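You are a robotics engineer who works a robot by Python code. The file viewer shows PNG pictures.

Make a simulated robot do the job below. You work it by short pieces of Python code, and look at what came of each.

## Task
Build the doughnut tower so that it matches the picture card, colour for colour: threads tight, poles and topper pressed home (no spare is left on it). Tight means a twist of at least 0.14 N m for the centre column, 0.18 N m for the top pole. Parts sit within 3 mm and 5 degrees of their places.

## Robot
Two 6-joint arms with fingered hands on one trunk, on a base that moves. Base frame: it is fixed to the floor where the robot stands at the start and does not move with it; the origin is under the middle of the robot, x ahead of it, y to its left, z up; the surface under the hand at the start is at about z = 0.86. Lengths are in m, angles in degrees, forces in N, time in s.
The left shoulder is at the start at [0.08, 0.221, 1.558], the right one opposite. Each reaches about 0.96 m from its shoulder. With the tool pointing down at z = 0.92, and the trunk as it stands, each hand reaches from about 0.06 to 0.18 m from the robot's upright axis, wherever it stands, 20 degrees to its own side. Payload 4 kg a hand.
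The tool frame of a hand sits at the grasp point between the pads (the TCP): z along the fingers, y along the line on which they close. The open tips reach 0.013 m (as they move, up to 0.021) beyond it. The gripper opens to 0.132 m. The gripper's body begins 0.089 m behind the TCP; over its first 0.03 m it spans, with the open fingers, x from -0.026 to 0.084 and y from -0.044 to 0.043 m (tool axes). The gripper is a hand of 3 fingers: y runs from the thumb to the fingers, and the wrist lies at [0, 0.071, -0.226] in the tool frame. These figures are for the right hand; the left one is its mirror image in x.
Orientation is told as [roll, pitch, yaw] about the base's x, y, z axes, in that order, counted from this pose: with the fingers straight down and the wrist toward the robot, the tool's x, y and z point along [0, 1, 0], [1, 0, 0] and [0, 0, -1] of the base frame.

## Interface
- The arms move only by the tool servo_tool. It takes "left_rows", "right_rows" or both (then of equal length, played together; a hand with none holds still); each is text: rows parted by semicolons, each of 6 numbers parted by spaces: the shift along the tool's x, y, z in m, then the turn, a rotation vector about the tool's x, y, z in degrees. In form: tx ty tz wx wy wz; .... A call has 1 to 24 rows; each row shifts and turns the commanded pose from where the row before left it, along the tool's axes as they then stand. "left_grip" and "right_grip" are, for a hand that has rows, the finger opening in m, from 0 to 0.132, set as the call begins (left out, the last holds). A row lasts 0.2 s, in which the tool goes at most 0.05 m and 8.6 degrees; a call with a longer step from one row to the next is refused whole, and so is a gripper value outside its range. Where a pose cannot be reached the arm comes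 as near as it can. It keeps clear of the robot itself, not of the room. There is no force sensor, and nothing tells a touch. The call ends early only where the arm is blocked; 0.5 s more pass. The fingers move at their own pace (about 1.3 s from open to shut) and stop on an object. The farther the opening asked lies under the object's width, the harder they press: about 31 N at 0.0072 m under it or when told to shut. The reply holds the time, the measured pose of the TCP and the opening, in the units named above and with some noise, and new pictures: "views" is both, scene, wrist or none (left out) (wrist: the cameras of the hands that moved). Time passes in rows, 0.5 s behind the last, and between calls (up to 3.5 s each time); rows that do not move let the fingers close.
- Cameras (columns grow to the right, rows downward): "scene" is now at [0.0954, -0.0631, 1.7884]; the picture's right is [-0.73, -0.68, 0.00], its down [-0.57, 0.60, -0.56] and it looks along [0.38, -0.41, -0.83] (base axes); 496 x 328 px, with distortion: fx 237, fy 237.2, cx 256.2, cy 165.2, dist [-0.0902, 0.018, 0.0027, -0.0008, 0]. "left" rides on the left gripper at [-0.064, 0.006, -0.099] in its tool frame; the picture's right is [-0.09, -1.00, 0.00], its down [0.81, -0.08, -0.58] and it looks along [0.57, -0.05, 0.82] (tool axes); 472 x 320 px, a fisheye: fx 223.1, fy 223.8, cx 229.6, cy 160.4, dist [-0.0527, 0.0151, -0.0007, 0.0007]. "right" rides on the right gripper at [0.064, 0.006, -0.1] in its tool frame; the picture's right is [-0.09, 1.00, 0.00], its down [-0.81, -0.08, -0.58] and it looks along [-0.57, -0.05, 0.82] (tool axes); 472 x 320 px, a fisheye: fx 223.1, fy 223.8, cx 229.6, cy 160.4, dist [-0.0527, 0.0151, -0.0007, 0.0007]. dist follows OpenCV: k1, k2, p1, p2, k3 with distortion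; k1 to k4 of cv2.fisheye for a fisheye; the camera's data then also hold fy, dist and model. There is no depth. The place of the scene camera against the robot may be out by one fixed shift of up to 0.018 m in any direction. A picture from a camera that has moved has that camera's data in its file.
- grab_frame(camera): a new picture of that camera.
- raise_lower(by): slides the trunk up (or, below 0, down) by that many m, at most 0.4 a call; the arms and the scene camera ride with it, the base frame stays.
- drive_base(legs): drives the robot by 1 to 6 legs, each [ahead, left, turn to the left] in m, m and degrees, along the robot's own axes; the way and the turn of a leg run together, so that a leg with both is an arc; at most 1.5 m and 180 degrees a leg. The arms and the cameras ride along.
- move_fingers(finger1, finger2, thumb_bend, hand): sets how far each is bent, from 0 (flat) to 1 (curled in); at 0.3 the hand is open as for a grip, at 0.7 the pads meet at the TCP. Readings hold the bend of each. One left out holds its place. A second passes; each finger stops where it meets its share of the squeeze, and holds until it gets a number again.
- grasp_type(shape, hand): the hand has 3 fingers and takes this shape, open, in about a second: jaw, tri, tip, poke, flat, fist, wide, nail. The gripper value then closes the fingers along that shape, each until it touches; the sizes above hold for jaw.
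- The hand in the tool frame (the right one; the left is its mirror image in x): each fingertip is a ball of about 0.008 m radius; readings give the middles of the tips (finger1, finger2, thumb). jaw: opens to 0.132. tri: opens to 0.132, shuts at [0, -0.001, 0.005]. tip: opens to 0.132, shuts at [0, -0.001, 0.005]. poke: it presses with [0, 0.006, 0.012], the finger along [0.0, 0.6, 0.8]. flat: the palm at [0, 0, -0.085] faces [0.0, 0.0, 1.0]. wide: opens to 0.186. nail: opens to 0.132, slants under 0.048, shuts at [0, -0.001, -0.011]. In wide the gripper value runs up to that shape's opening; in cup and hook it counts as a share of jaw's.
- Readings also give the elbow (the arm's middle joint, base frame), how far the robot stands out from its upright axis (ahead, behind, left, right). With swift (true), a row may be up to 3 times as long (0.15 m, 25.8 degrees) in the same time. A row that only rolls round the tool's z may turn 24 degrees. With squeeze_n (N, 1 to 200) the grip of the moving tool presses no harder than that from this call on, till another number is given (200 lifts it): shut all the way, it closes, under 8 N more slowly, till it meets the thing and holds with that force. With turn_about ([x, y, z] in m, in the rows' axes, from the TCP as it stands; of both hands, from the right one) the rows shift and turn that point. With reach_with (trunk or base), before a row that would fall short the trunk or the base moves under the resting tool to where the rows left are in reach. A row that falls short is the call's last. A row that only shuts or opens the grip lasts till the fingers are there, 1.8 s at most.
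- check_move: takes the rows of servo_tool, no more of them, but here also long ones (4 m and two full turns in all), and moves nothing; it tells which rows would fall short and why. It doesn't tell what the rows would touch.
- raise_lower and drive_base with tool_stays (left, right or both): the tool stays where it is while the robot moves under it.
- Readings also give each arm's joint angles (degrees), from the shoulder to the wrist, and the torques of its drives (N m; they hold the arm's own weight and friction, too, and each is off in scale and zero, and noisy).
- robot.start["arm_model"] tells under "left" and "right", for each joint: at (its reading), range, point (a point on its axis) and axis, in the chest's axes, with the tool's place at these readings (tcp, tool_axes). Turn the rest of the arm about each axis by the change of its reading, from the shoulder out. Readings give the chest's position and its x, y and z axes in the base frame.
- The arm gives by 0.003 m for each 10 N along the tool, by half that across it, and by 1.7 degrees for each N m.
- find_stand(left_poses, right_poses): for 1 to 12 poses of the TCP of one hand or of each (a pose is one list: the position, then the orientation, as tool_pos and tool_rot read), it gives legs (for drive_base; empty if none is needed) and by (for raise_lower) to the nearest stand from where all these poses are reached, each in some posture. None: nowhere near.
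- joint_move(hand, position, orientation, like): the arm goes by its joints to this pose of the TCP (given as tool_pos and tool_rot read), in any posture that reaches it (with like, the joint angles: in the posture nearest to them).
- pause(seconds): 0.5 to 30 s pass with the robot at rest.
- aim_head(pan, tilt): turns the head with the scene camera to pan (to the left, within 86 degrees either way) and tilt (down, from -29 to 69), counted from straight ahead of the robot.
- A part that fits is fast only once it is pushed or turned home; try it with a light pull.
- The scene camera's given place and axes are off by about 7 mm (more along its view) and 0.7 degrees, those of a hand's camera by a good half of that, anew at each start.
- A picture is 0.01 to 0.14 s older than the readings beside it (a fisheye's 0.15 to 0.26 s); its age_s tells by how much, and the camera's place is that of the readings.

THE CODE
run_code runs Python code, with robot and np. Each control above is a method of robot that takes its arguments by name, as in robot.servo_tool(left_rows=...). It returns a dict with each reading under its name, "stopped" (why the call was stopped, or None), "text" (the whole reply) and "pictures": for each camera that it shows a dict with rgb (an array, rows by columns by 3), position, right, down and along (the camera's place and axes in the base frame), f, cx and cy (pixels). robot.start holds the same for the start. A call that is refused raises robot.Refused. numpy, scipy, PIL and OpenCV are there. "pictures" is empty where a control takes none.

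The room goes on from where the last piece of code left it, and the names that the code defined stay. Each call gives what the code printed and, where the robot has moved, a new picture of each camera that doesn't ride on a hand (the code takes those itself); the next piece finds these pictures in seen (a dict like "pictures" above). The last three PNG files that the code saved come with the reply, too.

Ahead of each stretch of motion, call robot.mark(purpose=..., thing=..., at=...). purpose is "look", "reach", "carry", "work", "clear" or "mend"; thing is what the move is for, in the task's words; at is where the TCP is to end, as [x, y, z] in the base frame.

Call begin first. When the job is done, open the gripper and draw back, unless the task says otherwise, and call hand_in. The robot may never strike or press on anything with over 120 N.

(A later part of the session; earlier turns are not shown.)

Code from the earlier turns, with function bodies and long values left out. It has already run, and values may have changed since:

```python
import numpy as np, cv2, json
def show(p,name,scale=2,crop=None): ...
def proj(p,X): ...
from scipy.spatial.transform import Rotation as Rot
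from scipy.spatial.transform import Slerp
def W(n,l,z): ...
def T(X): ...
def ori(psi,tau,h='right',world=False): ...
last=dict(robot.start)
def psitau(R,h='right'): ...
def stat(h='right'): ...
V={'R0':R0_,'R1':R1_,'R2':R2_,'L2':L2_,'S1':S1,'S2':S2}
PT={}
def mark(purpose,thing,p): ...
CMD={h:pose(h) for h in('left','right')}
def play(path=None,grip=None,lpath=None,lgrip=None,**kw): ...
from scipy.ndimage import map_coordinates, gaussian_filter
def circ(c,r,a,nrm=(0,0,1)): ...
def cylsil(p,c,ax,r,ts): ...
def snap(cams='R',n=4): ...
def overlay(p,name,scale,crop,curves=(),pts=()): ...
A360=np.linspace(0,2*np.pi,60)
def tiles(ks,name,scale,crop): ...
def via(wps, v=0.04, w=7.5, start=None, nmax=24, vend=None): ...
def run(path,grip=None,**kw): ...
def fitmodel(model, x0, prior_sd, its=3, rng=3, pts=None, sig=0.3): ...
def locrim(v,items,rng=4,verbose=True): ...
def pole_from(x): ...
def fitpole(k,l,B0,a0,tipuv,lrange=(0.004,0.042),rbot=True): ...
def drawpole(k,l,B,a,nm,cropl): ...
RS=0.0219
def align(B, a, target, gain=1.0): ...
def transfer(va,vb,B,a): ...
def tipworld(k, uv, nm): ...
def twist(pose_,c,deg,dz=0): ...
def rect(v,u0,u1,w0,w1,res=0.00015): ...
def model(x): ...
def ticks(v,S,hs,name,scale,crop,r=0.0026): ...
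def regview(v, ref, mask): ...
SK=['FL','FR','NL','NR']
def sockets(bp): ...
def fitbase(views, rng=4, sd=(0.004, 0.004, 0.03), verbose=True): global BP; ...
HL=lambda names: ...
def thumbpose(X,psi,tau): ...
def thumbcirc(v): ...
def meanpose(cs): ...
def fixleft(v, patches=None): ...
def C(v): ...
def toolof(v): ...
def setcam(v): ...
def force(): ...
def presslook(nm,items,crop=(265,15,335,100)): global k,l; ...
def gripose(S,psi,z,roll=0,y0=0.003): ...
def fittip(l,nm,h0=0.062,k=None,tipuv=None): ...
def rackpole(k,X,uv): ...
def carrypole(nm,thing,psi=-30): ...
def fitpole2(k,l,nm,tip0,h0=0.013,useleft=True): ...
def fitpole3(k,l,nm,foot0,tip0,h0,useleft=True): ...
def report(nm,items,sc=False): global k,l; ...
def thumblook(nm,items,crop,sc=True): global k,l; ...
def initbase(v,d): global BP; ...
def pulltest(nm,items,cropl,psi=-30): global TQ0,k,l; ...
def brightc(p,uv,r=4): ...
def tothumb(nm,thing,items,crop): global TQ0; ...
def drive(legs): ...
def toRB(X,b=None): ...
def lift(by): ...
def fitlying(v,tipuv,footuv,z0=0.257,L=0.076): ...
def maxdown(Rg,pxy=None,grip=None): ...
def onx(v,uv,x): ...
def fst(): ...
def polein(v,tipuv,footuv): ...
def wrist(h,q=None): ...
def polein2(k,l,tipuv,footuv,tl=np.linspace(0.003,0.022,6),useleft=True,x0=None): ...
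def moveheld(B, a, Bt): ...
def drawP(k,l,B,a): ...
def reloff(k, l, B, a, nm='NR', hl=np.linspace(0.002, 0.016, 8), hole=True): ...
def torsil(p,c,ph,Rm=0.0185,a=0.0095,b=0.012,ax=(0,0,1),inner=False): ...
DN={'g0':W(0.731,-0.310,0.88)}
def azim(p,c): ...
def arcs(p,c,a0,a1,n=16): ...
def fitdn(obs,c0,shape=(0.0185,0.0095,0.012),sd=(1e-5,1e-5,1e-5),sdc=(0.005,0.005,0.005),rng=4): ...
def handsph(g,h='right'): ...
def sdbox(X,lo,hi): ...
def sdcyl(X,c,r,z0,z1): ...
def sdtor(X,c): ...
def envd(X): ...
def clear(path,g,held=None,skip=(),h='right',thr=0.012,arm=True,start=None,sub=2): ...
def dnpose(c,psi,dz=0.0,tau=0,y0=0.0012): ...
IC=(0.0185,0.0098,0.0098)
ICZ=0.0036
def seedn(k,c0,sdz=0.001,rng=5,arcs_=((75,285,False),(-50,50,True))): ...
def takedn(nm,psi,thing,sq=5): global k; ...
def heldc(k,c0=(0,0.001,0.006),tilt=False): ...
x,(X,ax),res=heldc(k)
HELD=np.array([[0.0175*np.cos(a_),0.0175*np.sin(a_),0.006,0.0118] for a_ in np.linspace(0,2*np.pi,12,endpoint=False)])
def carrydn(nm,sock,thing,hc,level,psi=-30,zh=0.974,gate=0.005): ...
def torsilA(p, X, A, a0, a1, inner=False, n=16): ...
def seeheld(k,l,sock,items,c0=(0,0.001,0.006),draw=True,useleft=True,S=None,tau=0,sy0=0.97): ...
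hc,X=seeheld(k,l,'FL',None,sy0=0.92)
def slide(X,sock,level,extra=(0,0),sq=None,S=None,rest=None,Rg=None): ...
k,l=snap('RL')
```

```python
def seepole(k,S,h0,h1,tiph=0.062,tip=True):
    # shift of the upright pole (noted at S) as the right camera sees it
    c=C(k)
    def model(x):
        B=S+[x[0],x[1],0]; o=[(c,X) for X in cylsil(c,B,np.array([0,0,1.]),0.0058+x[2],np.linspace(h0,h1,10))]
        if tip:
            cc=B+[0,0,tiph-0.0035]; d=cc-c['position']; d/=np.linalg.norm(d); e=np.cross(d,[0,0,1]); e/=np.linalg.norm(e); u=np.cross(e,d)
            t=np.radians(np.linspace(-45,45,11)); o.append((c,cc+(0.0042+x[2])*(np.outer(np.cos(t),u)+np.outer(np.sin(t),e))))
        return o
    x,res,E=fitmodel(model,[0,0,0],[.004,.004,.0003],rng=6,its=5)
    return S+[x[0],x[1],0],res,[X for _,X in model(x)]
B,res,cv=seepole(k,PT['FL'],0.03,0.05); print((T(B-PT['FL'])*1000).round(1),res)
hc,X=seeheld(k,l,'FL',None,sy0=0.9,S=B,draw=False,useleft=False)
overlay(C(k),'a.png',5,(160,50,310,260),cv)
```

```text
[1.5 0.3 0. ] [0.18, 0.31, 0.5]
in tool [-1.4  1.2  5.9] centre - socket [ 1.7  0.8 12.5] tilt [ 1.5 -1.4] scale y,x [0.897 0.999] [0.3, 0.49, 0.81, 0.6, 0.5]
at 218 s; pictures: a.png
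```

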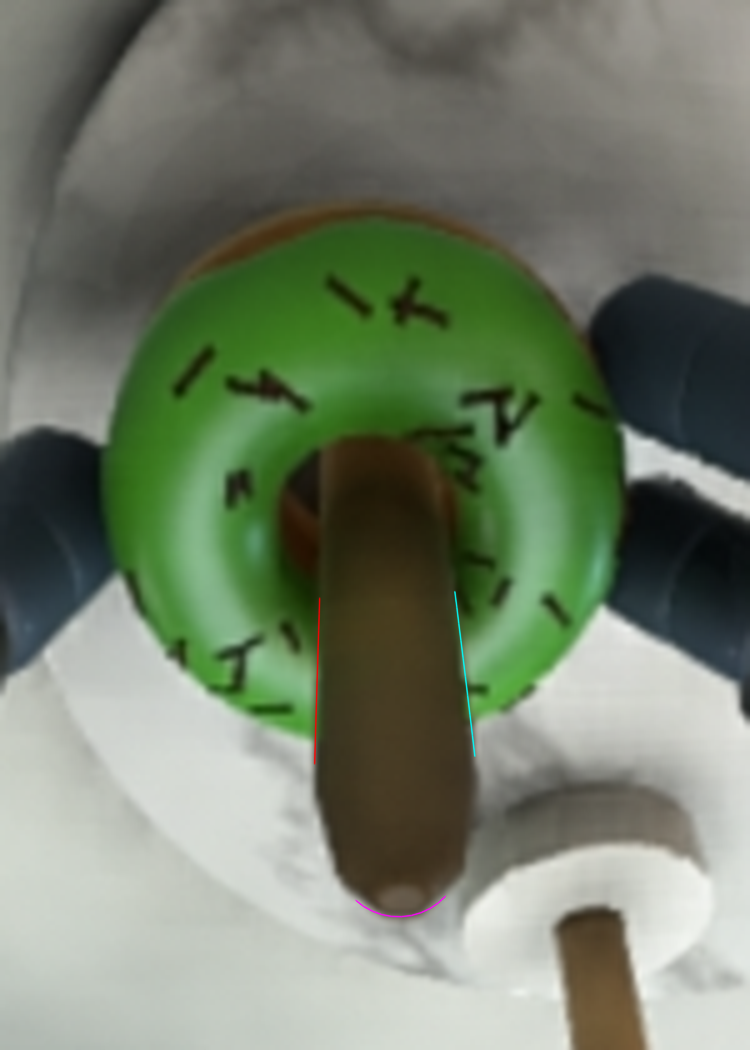

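```python
def centre(X,B,thr=0.0012):
    d=(B-X)*[1,1,0]; m=np.linalg.norm(d)
    if m>thr: p,R=CMD['right']; play([(p+d*(1+0.0004/m),R)])
def todn(nm,psi,thing,placed,sock,level,gate=0.005,g=0.068):
    DN[placed]=PT[sock]+[0,0,0.0125+0.0245*level]
    p,R=CMD['right']; ph,Rh=dnpose(DN[nm],psi,0.032); psi0=psitau(R)[0]; d=np.linalg.norm((ph-p)[:2]); e=(ph-p)[:2]/d
    u2=min(0.8,(max((PT[s]-p)[:2]@e for s in SK)+0.05)/d)
    mk=lambda u,z:(np.r_[(p+(ph-p)*u)[:2],z],ori(psi0+(psi-psi0)*u,0))
    path=[(p+[0,0,0.001],R)]+via([mk(0.003/d,0.962),mk(0.035/d,0.982),mk(u2,0.98),(ph,Rh)])
    b=clear(path,g,skip=(placed,))
    assert min(v[0] for v in b.values())>gate
    mark('reach',thing,dnpose(DN[nm],psi,0.001)[0])
    run(path,g,squeeze_n=8); stat()
centre(X,B)
todn('wB0',-45,'white doughnut','FL0','FL',0)
k,l=snap('RL'); fixleft(l)
overlay(C(k),'a.png',5,(110,30,370,240),[torsil(C(k),DN['wB0']+[0,0,ICZ],A360,*IC,inner=i) for i in(False,True)])
overlay(C(l),'b.png',12,(270,40,345,105),[torsil(C(l),DN['FL0']+[0,0,ICZ],A360,*IC)])
```

```text
rows 16 near: nothing q_end [  1. -18. 136.  27. -88. 141.]
right T [ 0.5636 -0.3069  0.9196] psi,tau,roll [-45.1  -0.3  -0.1] err mm [-1.3  1.3 -0.4] deg [ 0.28  0.14 -0.1 ] gap 0.0673 q [0.3, -18.6, 0.0, 136.9, 27.2, -87.8, 141.8] chest z 1.384 t 221.9
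at 222 s; pictures: scene, a.png, b.png
```

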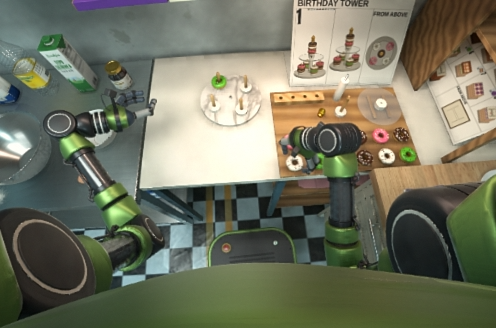

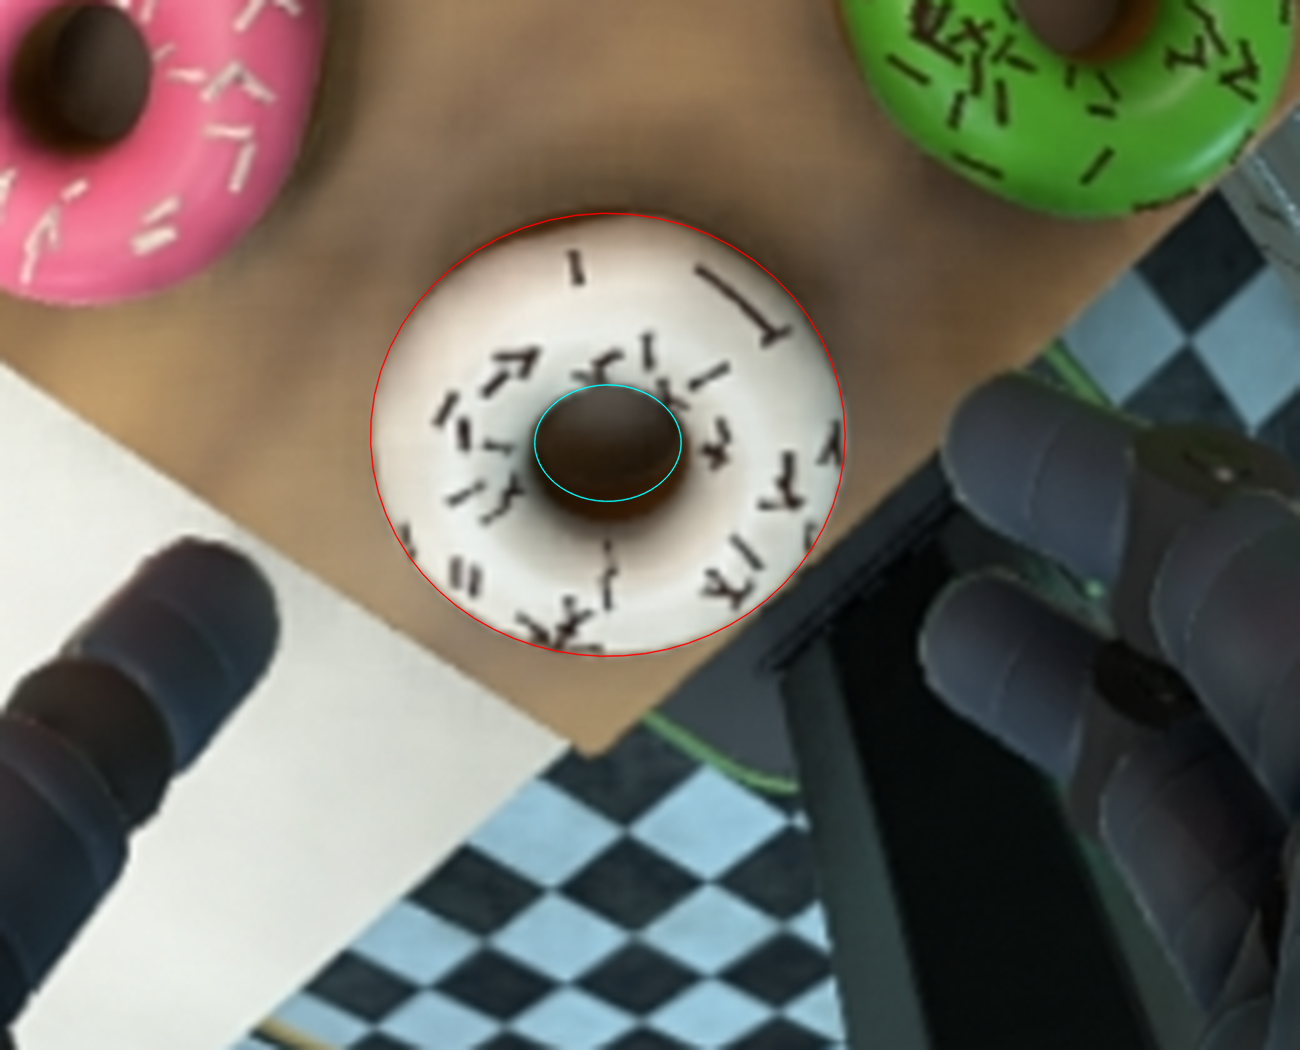

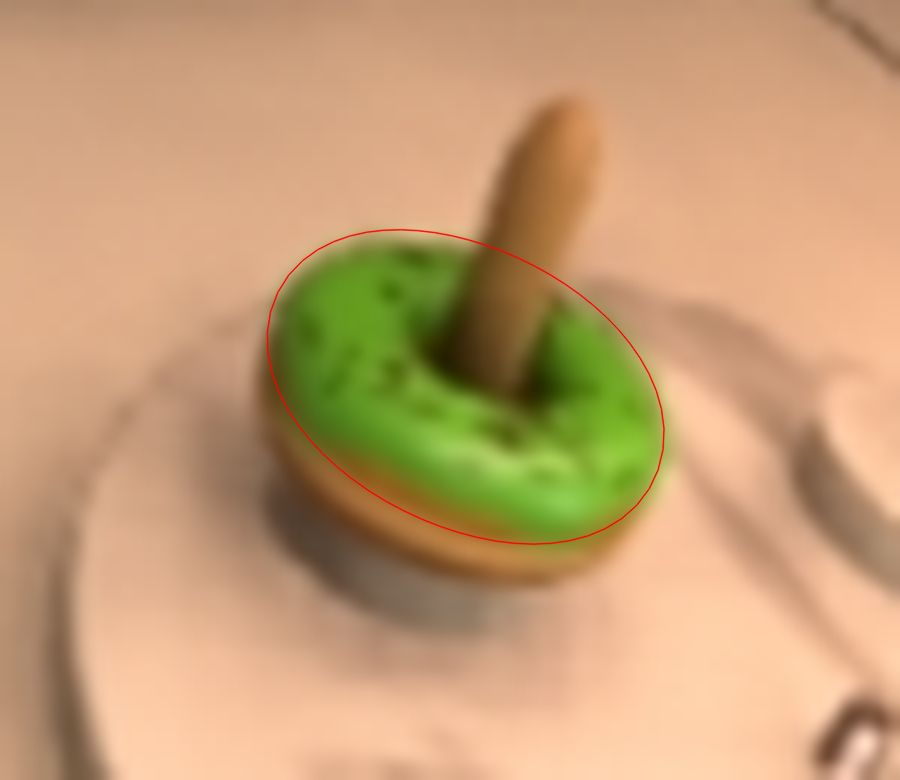

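```python
takedn('wB0',-45,'white doughnut',sq=2.5)
k=snap('R'); hc,X=seeheld(k,None,'FL',None,useleft=False)
```

```text
wB0 seen - noted [-0.5  0.1 -1.4] [0.9, 0.89] hand off [-1.5  0.8 -1.4] [-1.3  1.3 -0.4]
right T [ 0.5654 -0.3092  0.8898] psi,tau,roll [-45.1  -0.4  -0. ] err mm [-0.5 -0.4  0.3] deg [ 0.28  0.28 -0.1 ] gap 0.0518 q [0.6, -20.1, 0.0, 132.6, 27.6, -82.8, 138.8] chest z 1.384 t 224.2
[[0.0124, 0.0335, 0.0046], [-0.012, 0.0333, 0.0054], [0.0005, -0.0347, 0.0036]]
in tool [-1.3  0.7  5.7] centre - socket [-342.6 -234.4   -6. ] tilt [0.7 0.1] scale y,x [0.999 1.002] [0.42, 0.97, 0.25, 0.68, 0.81]
at 224 s; pictures: scene, c.png, a.png
```

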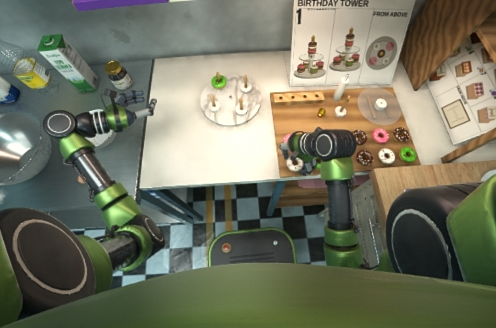

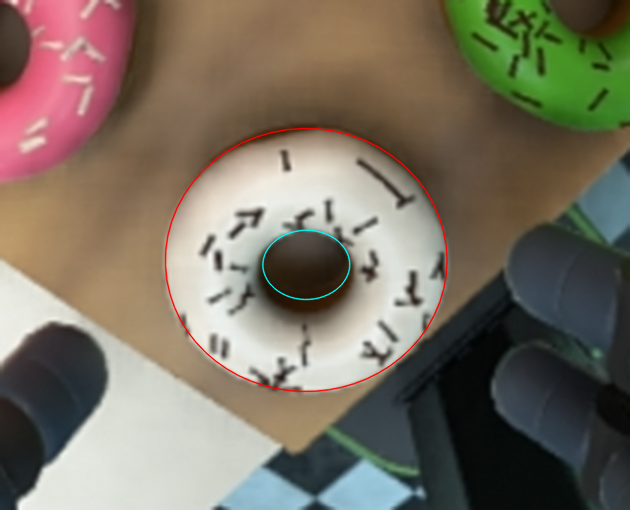

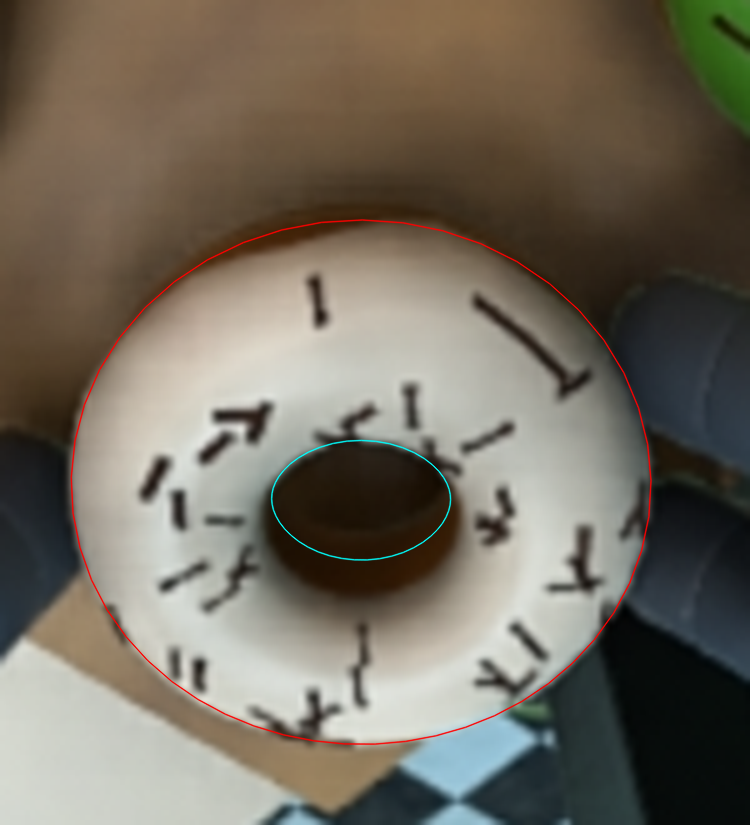

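```python
HC=np.array([-0.0012,0.0009,0.0057])
carrydn('wB0','FL','white doughnut',HC,1)
k,l=snap('RL'); fixleft(l); print(last['right_fingertips'])
hc,X=seeheld(k,l,'FL',[('FR',RS,0,120),('NL',RS,-170,-110)],useleft=False)
u=proj(C(l),X)[0].astype(int); overlay(C(l),'b.png',10,(u[0]-45,max(0,u[1]-30),u[0]+35,u[1]+60),[torsil(C(l),X+[0,0,ICZ],A360,*IC),np.array([X+[0,0,0.01],X*[1,1,0]+[0,0,0.889]]),circ(PT['FL'],RS,A360)])
overlay(C(k),'c.png',3,(0,0,472,320),[circ(PT[n_],RS,A360) for n_ in SK])
```

```text
rows 15 near: poleFL 7mm(14,held), poleNR 11mm(9,held) q_end [-20.  46.  58.  25. -73. 140.]
right T [ 0.9092 -0.0761  0.9761] psi,tau,roll [-30.2  -0.1  -0.1] err mm [ 1.3 -1.1  2.1] deg [ 0.14  0.04 -0.2 ] gap 0.0486 q [-20.1, 45.2, 0.0, 60.5, 25.2, -74.1, 140.5] chest z 1.3836 t 227.8
[[0.0122, 0.0314, 0.0043], [-0.0119, 0.0329, 0.0044], [-0.0001, -0.0325, 0.0039]]
R122 view corr mm [-2.8  0.2  1.5] [-0.15  0.23 -0.24] [0.23, 0.19]
in tool [-1.7  1.1  6. ] centre - socket [-1.8 -1.9 80.5] tilt [-0.1 -1.6] scale y,x [0.944 1.   ] [0.32, 0.87, 0.57, 0.71, 0.62]
at 228 s; pictures: scene, a.png, b.png, c.png
```

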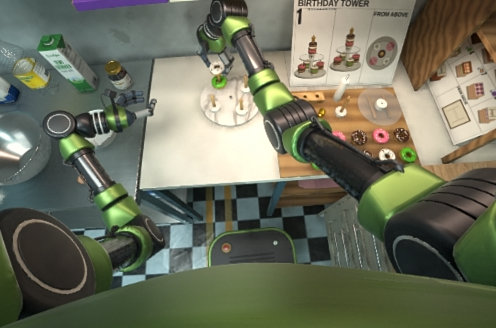

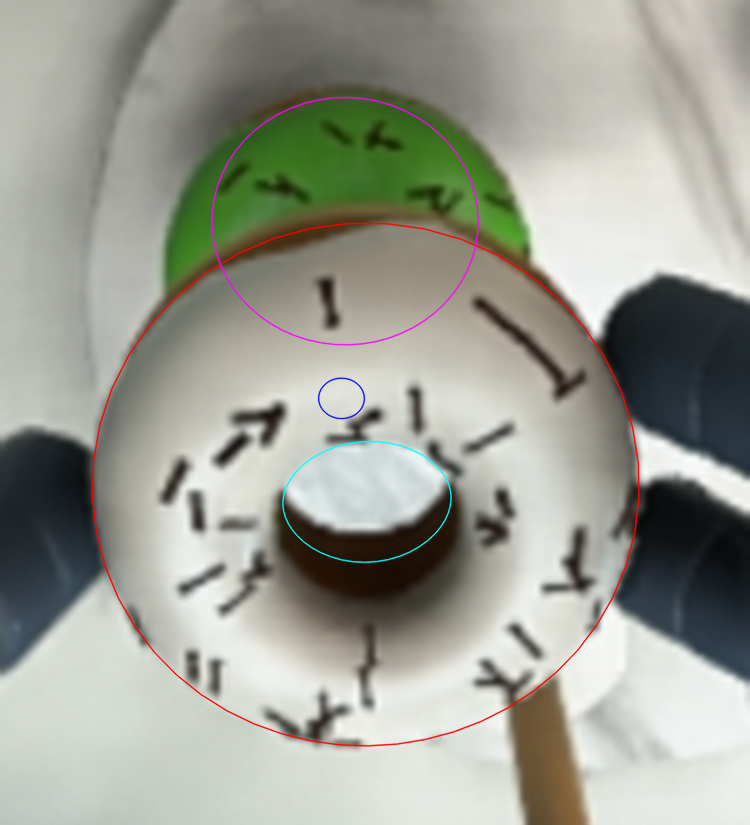

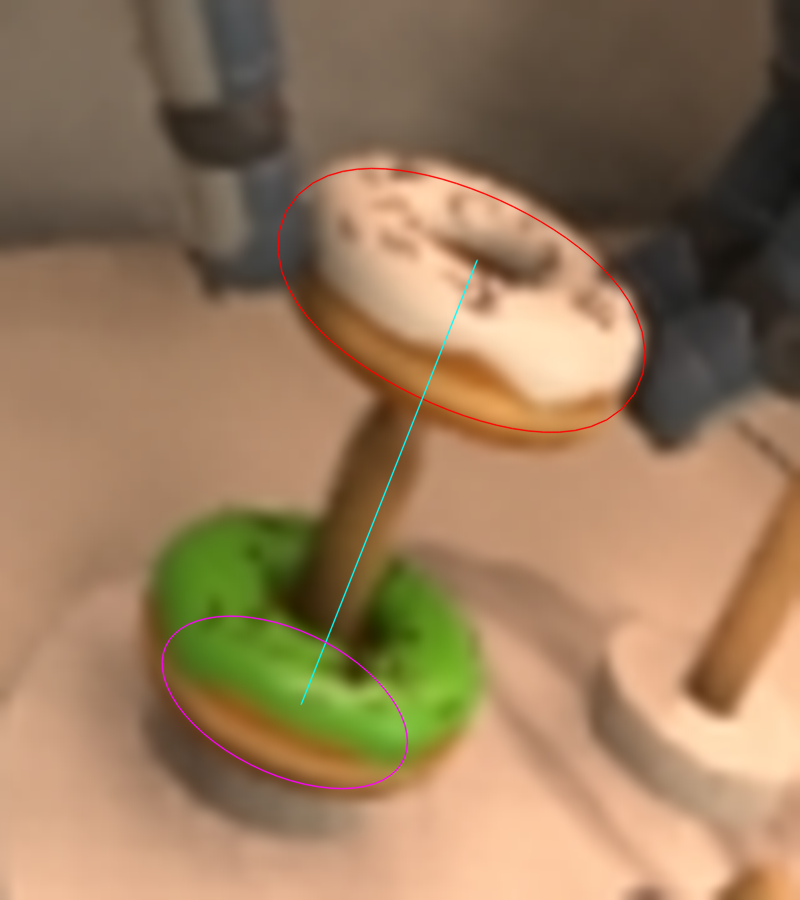

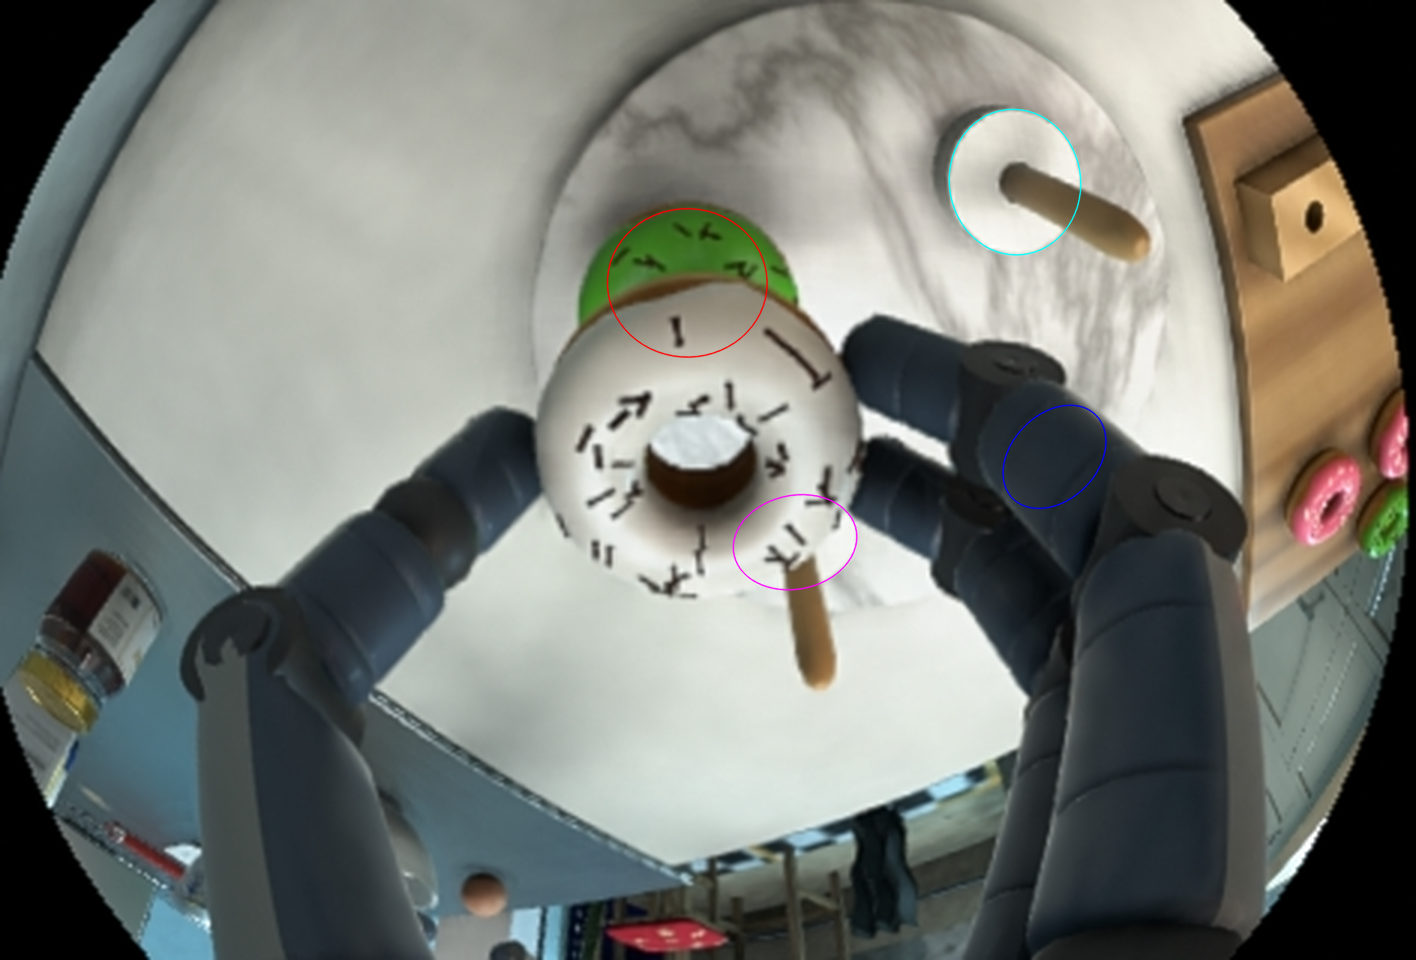

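```python
REST=lambda level:0.889+0.0122+0.0225*level
slide(X,'FL',1,extra=(-0.0008,-0.0006),rest=REST(1))
k,l=snap('RL'); fixleft(l)
def atrest(sock,level):
    global B,X
    B,res,cv=seepole(k,PT[sock],0.028+0.018*level,0.05+0.002*level); print('pole',(T(B-PT[sock])*1000).round(1),res)
    hc,X=seeheld(k,l,sock,None,sy0=0.94,S=B,draw=False,useleft=False)
    overlay(C(k),'a.png',5,(160,50,310,260),cv)
    u=proj(C(l),X)[0].astype(int); show(V[l],'b.png',10,(u[0]-45,max(0,u[1]-35),min(472,u[0]+40),u[1]+45))
atrest('FL',1)
```

```text
right T [ 0.9115 -0.0751  0.9299] psi,tau,roll [-30.2  -0.1  -0.2] err mm [ 2.5 -1.4  1.9] deg [ 0.22 -0.01 -0.2 ] gap 0.0483 q [-20.2, 44.6, 0.0, 53.9, 26.2, -67.4, 137.2] chest z 1.3836 t 229.1
[[0.0122, 0.0314, 0.0043], [-0.012, 0.0319, 0.0046], [0.0004, -0.0322, 0.0029]]
pole [ 2.4 -1.1  0. ] [0.21, 0.74, 0.87]
in tool [-1.9  1.2  6.3] centre - socket [-1.2  2.9 33.7] tilt [-0.5 -1.6] scale y,x [0.938 0.998] [0.37, 1.03, 0.59, 0.8, 0.81]
at 229 s; pictures: scene, a.png, b.png
```

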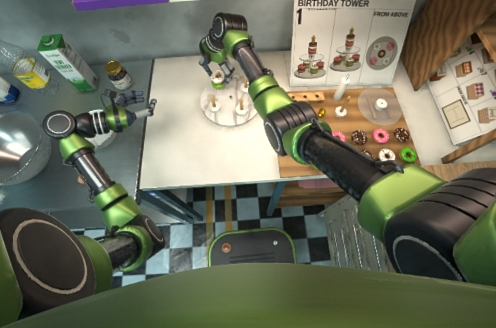

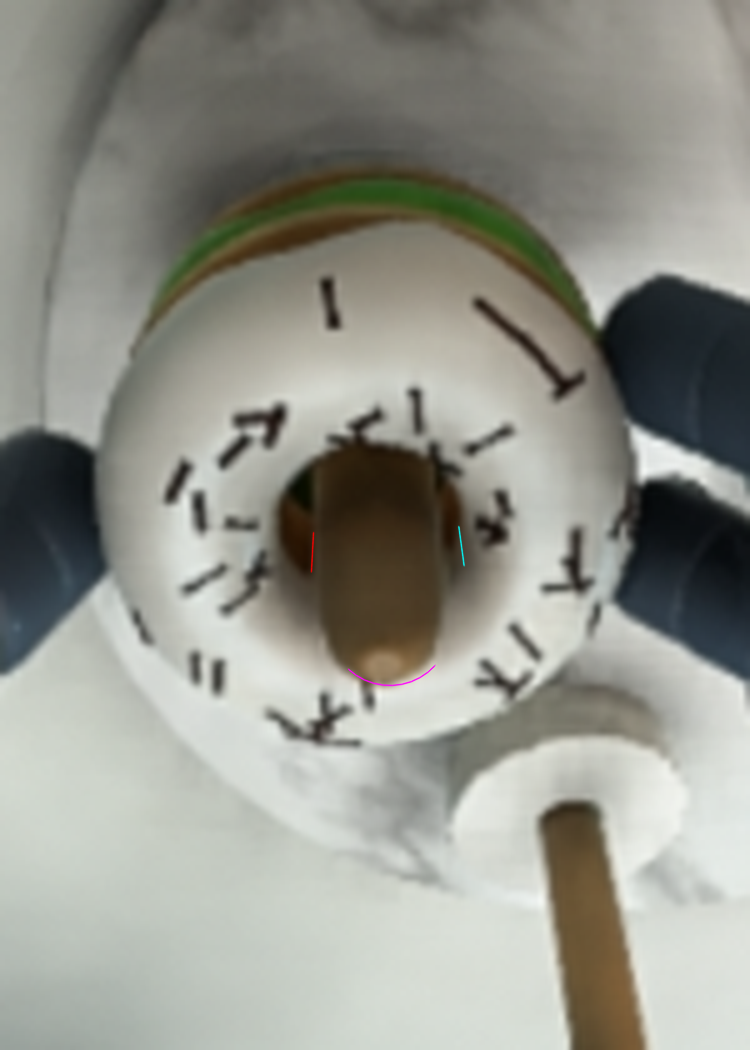

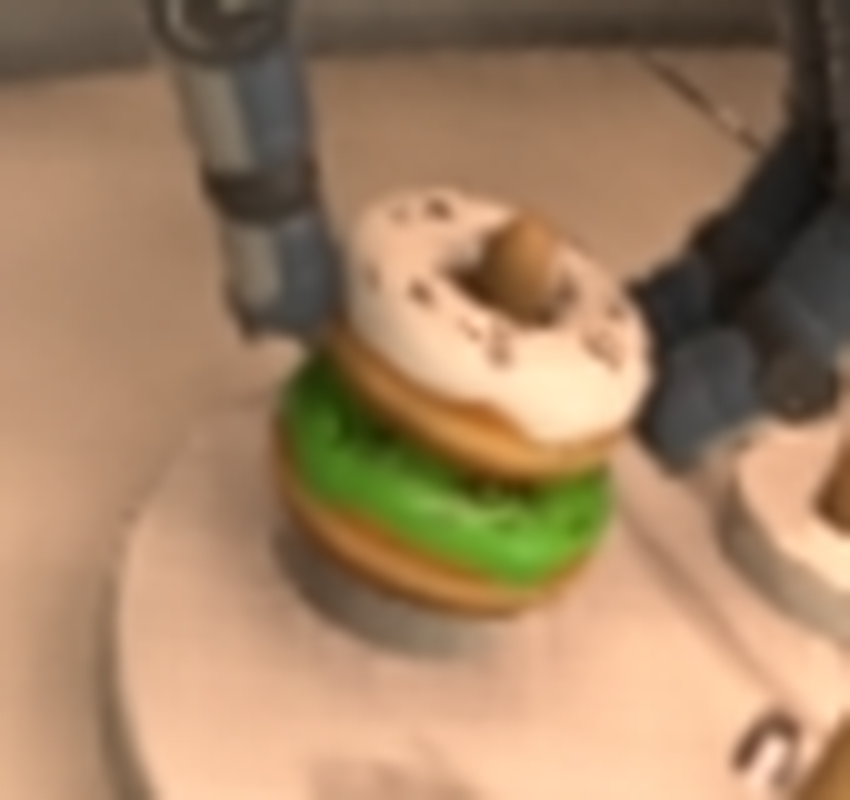

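```python
def seepole(k,S,h0=None,h1=None,tiph=0.062,amax=84):
    c=C(k); s=np.r_[np.linspace(0,0.011,23)]; r=0.0022+0.0037*(1-(1-s/0.011)**2.2); ph=np.radians(np.arange(0,360,3))
    P0=np.concatenate([circ(np.array([0,0,tiph-si]),ri,ph) for si,ri in zip(s,r)])
    uv=proj(c,S+P0); u=proj(c,S+[0,0,tiph])[0]-proj(c,S+[0,0,tiph-0.01])[0]; a0=np.arctan2(u[1],u[0])
    idx=[np.argmax(uv@[np.cos(a0+t),np.sin(a0+t)]) for t in np.radians(np.linspace(-amax,amax,29))]; idx=list(dict.fromkeys(idx)); Q=P0[idx]
    model=lambda x:[(c,S+Q+[x[0],x[1],0])]
    if h0 is not None and h0<0.04: model=lambda x:[(c,S+Q+[x[0],x[1],0])]+[(c,X) for X in cylsil(c,S+[x[0],x[1],0],np.array([0,0,1.]),0.0058,np.linspace(h0,tiph-0.013,8))]
    x,res,E=fitmodel(model,[0,0],[.004,.004],rng=6,its=6)
    return S+[x[0],x[1],0],res,[X for _,X in model(x)]
atrest('FL',1)
```

```text
pole [1.5 0.4 0. ] [0.72]
in tool [-1.9  1.2  6.3] centre - socket [-0.3  1.4 33.7] tilt [-0.5 -1.6] scale y,x [0.938 0.998] [0.37, 1.03, 0.59, 0.8, 0.81]
at 229 s; pictures: a.png, b.png
```

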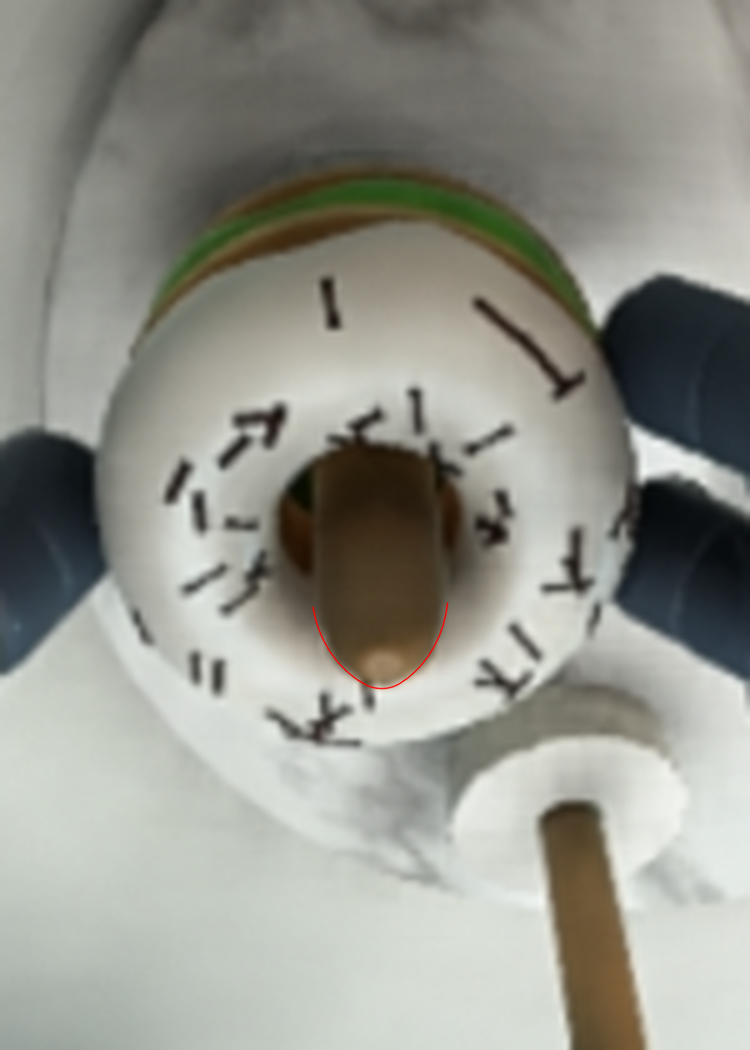

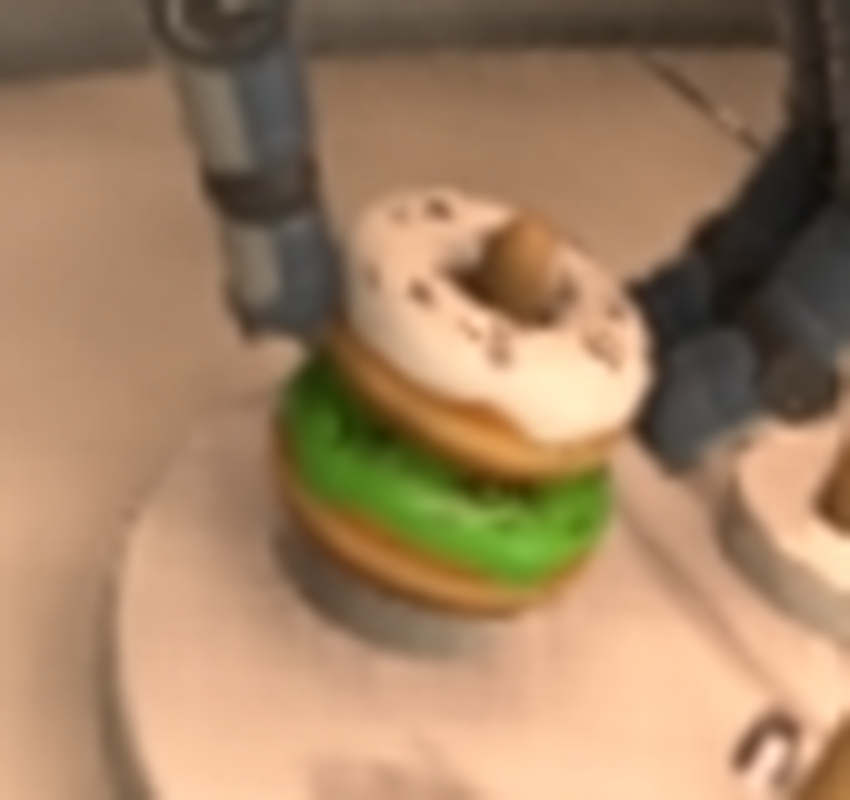

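```python
def centre(X,B,thr=0.0012,dz=0):
    d=(B-X)*[1,1,0]; m=np.linalg.norm(d)
    if m>thr or dz: p,R=CMD['right']; play([(p+d*(1+0.0002/m)*(m>0.0006)-[0,0,dz],R)])
centre(X,B,dz=0.002)
def hoverlook(nm,prev):
    global k,l
    k,l=snap('RL'); fixleft(l)
    overlay(C(k),'a.png',4,(110,30,370,240),[torsil(C(k),DN[nm]+[0,0,ICZ],A360,*IC,inner=i) for i in(False,True)])
    overlay(C(l),'b.png',7,(265,30,420,160),[torsil(C(l),DN[n_]+[0,0,ICZ],A360,*IC) for n_ in prev])
todn('cA3',-45,'chocolate doughnut','FL1','FL',1)
hoverlook('cA3',['FL1'])
```

```text
rows 19 near: FL0 11mm(0,finger) q_end [  37.    6.  112.   42. -107.  115.]
right T [ 0.644  -0.5487  0.9202] psi,tau,roll [-44.9  -0.1  -0.5] err mm [ 0.2 -1.6  0.2] deg [ 0.42 -0.28  0.1 ] gap 0.0668 q [37.8, 6.0, 0.0, 112.6, 42.3, -107.0, 114.5] chest z 1.3846 t 234.0
at 234 s; pictures: scene, a.png, b.png
```

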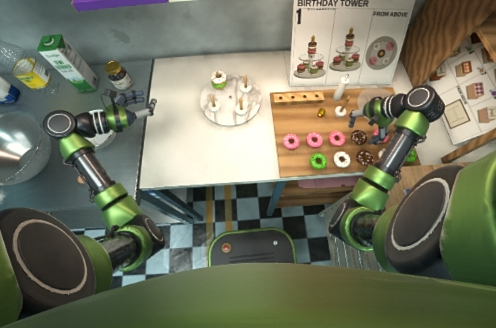

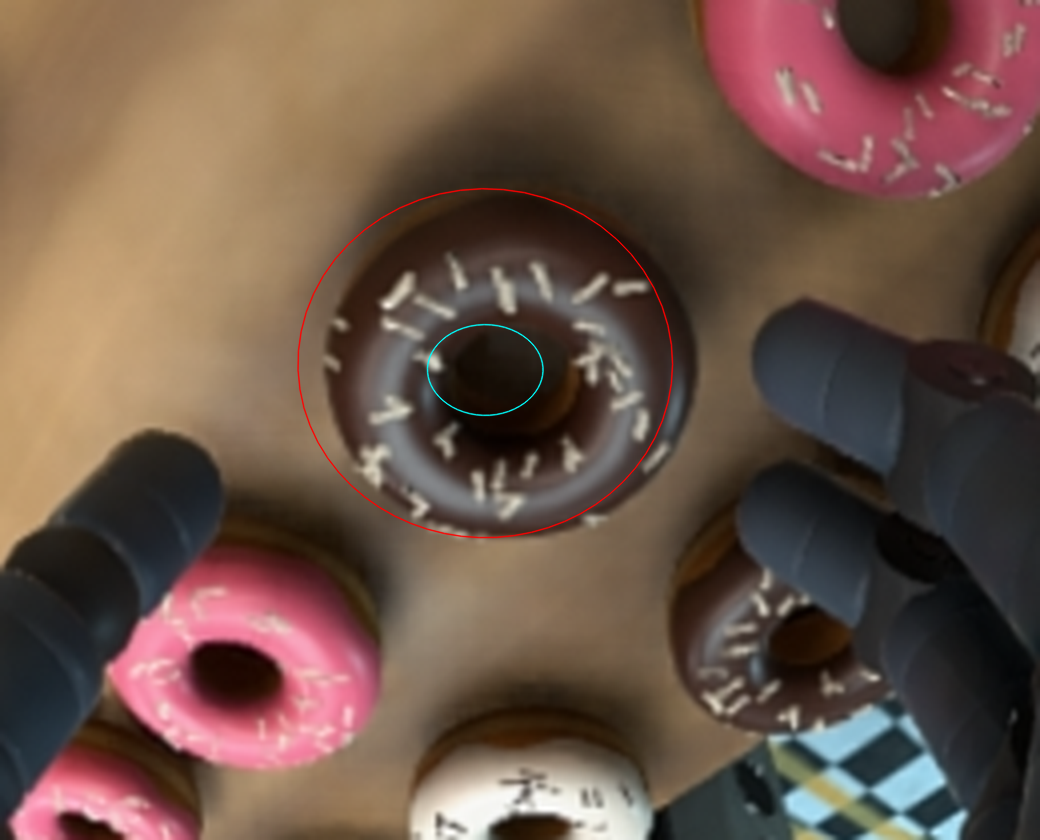

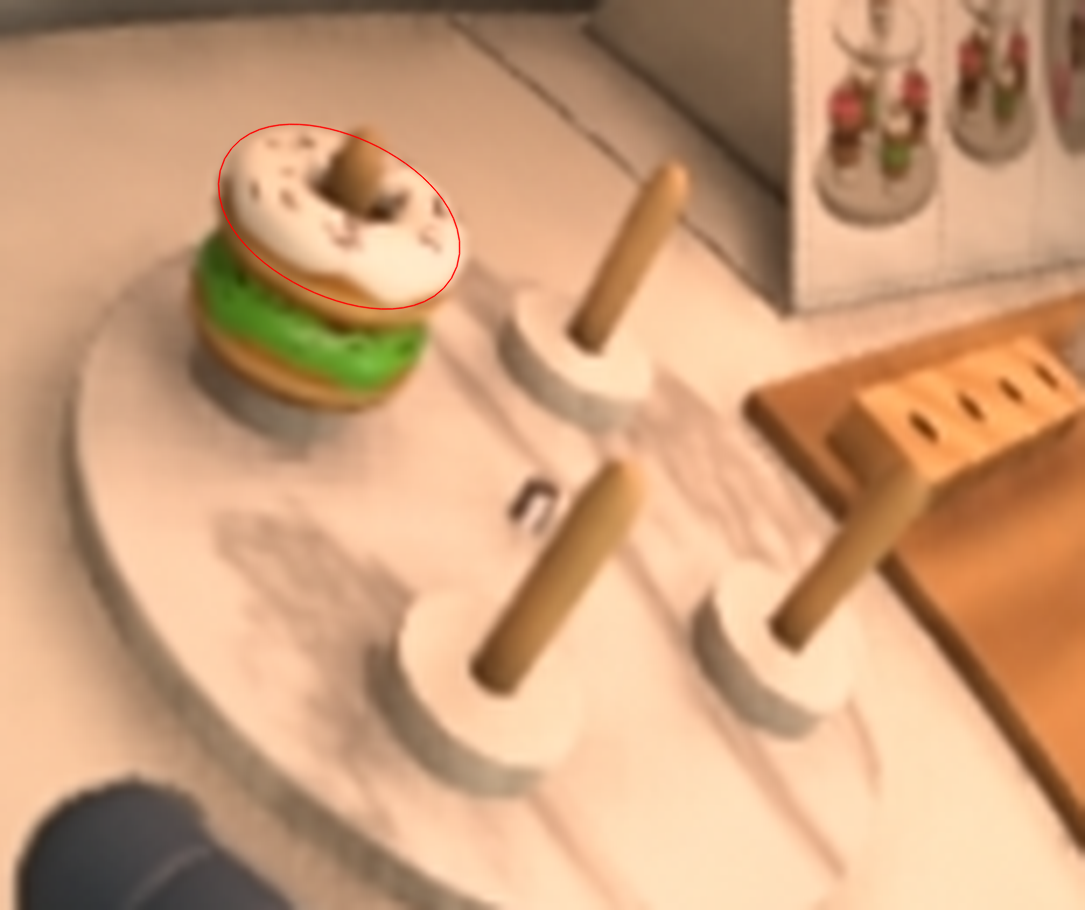

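```python
REST=lambda level:0.889+0.0122+0.0243*level
def seedn(k,c0,sdz=0.001,rng=3,arcs_=((60,300,False),)):
    c=C(k); im=np.stack([gaussian_filter(np.asarray(c['rgb'],float)[...,i],0.8) for i in range(3)],-1)
    X0=torsil(c,np.array(c0)+[0,0,ICZ],arcs(c,c0,50,310,40),*IC); best=(-1,None)
    for dn in np.arange(-0.007,0.0071,0.001):
        for dl in np.arange(-0.007,0.0071,0.001):
            uv=proj(c,X0+W(dn,dl,0)); nv=uv-uv.mean(0); nv/=np.linalg.norm(nv,axis=1)[:,None]
            f=lambda q:np.stack([map_coordinates(im[...,i],[q[:,1],q[:,0]],order=1,mode='nearest') for i in range(3)],-1)
            s=np.sqrt(np.linalg.norm(f(uv+1.2*nv)-f(uv-1.2*nv),axis=1)).sum()
            if s>best[0]: best=(s,W(dn,dl,0))
    x,res=fitdn([(k,)+a for a in arcs_],np.array(c0)+best[1]+[0,0,ICZ],shape=IC,sdc=(.004,.004,sdz),rng=rng)
    return x[:3]-[0,0,ICZ],res
c,res=seedn(k,DN['cA3']); print((T(c-DN['cA3'])*1000).round(1),res)
takedn('cA3',-45,'chocolate doughnut',sq=2.5)
k=snap('R'); show(V[k],'a.png',4,(110,50,370,280))
```

```text
[-3.7 -2.  -1. ] [0.76]
cA3 seen - noted [-3.7 -2.  -1. ] [0.76] hand off [ 0.  -1.4 -0.9] [ 0.2 -1.6  0.2]
right T [ 0.6394 -0.548   0.8884] psi,tau,roll [-44.8  -0.1  -0.2] err mm [-0.8 -0.2 -0.8] deg [ 0.21 -0.07  0.2 ] gap 0.0507 q [38.1, 3.9, 0.0, 109.7, 41.3, -103.4, 110.8] chest z 1.3846 t 237.1
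[[0.0118, 0.0338, 0.0051], [-0.0119, 0.0328, 0.0058], [-0.0003, -0.0339, 0.0035]]
at 237 s; pictures: scene, c.png, a.png
```

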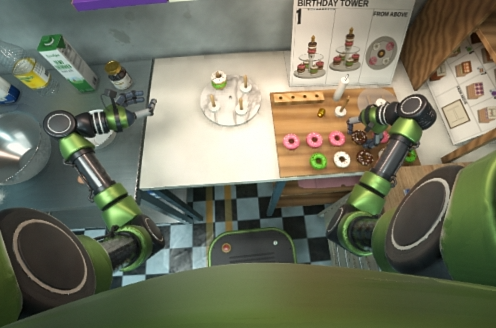

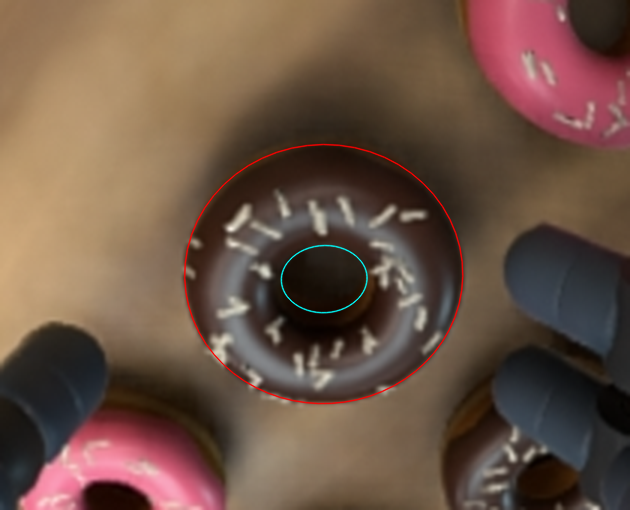

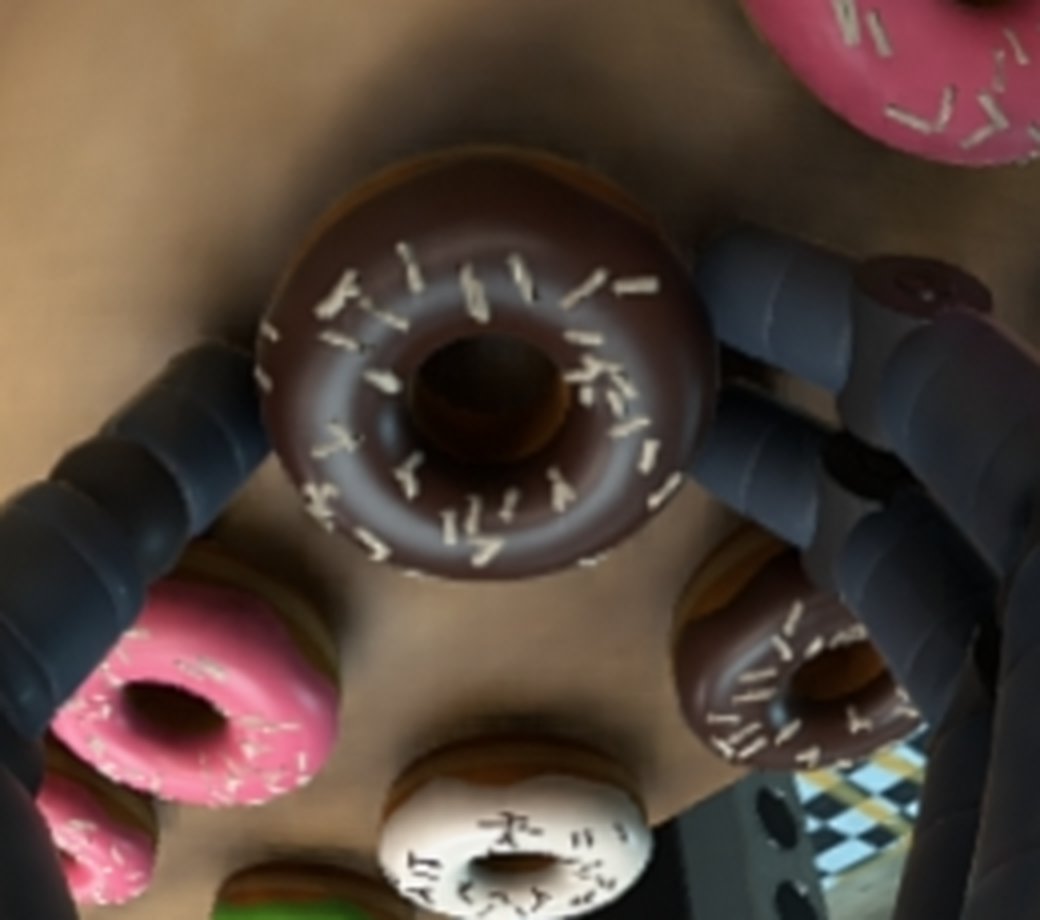

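```python
def carrydn(nm,sock,thing,hc,level,psi=-30,zh=0.973,gate=0.006,bend=0.0):
    p,R=CMD['right']; Rg=ori(psi,0); ph=PT[sock]-Rg@hc; ph[2]=zh
    psi0=psitau(R)[0]; d=np.linalg.norm((ph-p)[:2]); e=(ph-p)/d; side=np.array([-e[1],e[0],0])
    u2=min(0.15/d,max(0.3,1-(0.07+max((ph-PT[s])[:2]@e[:2] for s in SK))/d))
    mk=lambda u,z,s=0:(np.r_[(p+(ph-p)*u+side*s)[:2],z],ori(psi0+(psi-psi0)*u,0))
    path=via([mk(0.010/d,p[2]+0.036),mk(u2,0.980,bend),mk(1-0.025/d,0.981),(ph,Rg)])
    b=clear(path,0.05,held=HELD,skip=(nm,'tray'))
    assert min(v[0] for n_,v in b.items() if n_!='pole'+sock)>gate
    mark('carry',thing,np.r_[ph[:2],REST(level)+0.006])
    DN.pop(nm); run(path); stat()
hc,X=seeheld(k,None,'FR',None,useleft=False,draw=False)
carrydn('cA3','FR','chocolate doughnut',hc,0,bend=0.02)
def overpole(sock,items):
    global k,l,hc,X
    k,l=snap('RL'); fixleft(l); print(last['right_fingertips'])
    hc,X=seeheld(k,l,sock,items,useleft=False,sy0=0.94)
    u=proj(C(l),X)[0].astype(int); overlay(C(l),'b.png',10,(u[0]-55,max(0,u[1]-30),min(472,u[0]+35),u[1]+65),[torsil(C(l),X+[0,0,ICZ],A360,*IC),np.array([X+[0,0,0.01],X*[1,1,0]+[0,0,0.889]]),circ(PT[sock],RS,A360)])
    overlay(C(k),'c.png',2,(0,0,472,320),[circ(PT[n_],RS,A360) for n_ in SK])
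overpole('FR',[('FR',RS,-80,20)])
```

```text
in tool [1.5 0.8 5.2] centre - socket [-243.6 -376.1   -7.2] tilt [-1.3  0.4] scale y,x [0.977 1.005] [0.4, 1.06, 0.62, 1.06, 0.37]
rows 16 near: poleFR 6mm(15,held), cB3 10mm(0,finger) q_end [-12.  37.  75.  29. -83. 136.]
right T [ 0.8819 -0.1713  0.9729] psi,tau,roll [-30.3   0.1   0.1] err mm [-1.  -0.3 -0.1] deg [-0.14 -0.04 -0.3 ] gap 0.0498 q [-12.3, 35.8, 0.0, 77.1, 28.1, -83.8, 137.1] chest z 1.3854 t 241.4
[[0.0124, 0.0325, 0.0051], [-0.0121, 0.0321, 0.0043], [0.0005, -0.0322, 0.0033]]
R126 view corr mm [-0.2  0.2  0.6] [-0.01 -0.   -0.  ] [0.24]
in tool [1.  1.4 5.4] centre - socket [-2.1 -0.6 76.7] tilt [ 0.5 -1.1] scale y,x [0.938 1.003] [0.44, 0.61, 0.43, 0.98, 0.19]
at 241 s; pictures: scene, a.png, b.png, c.png
```

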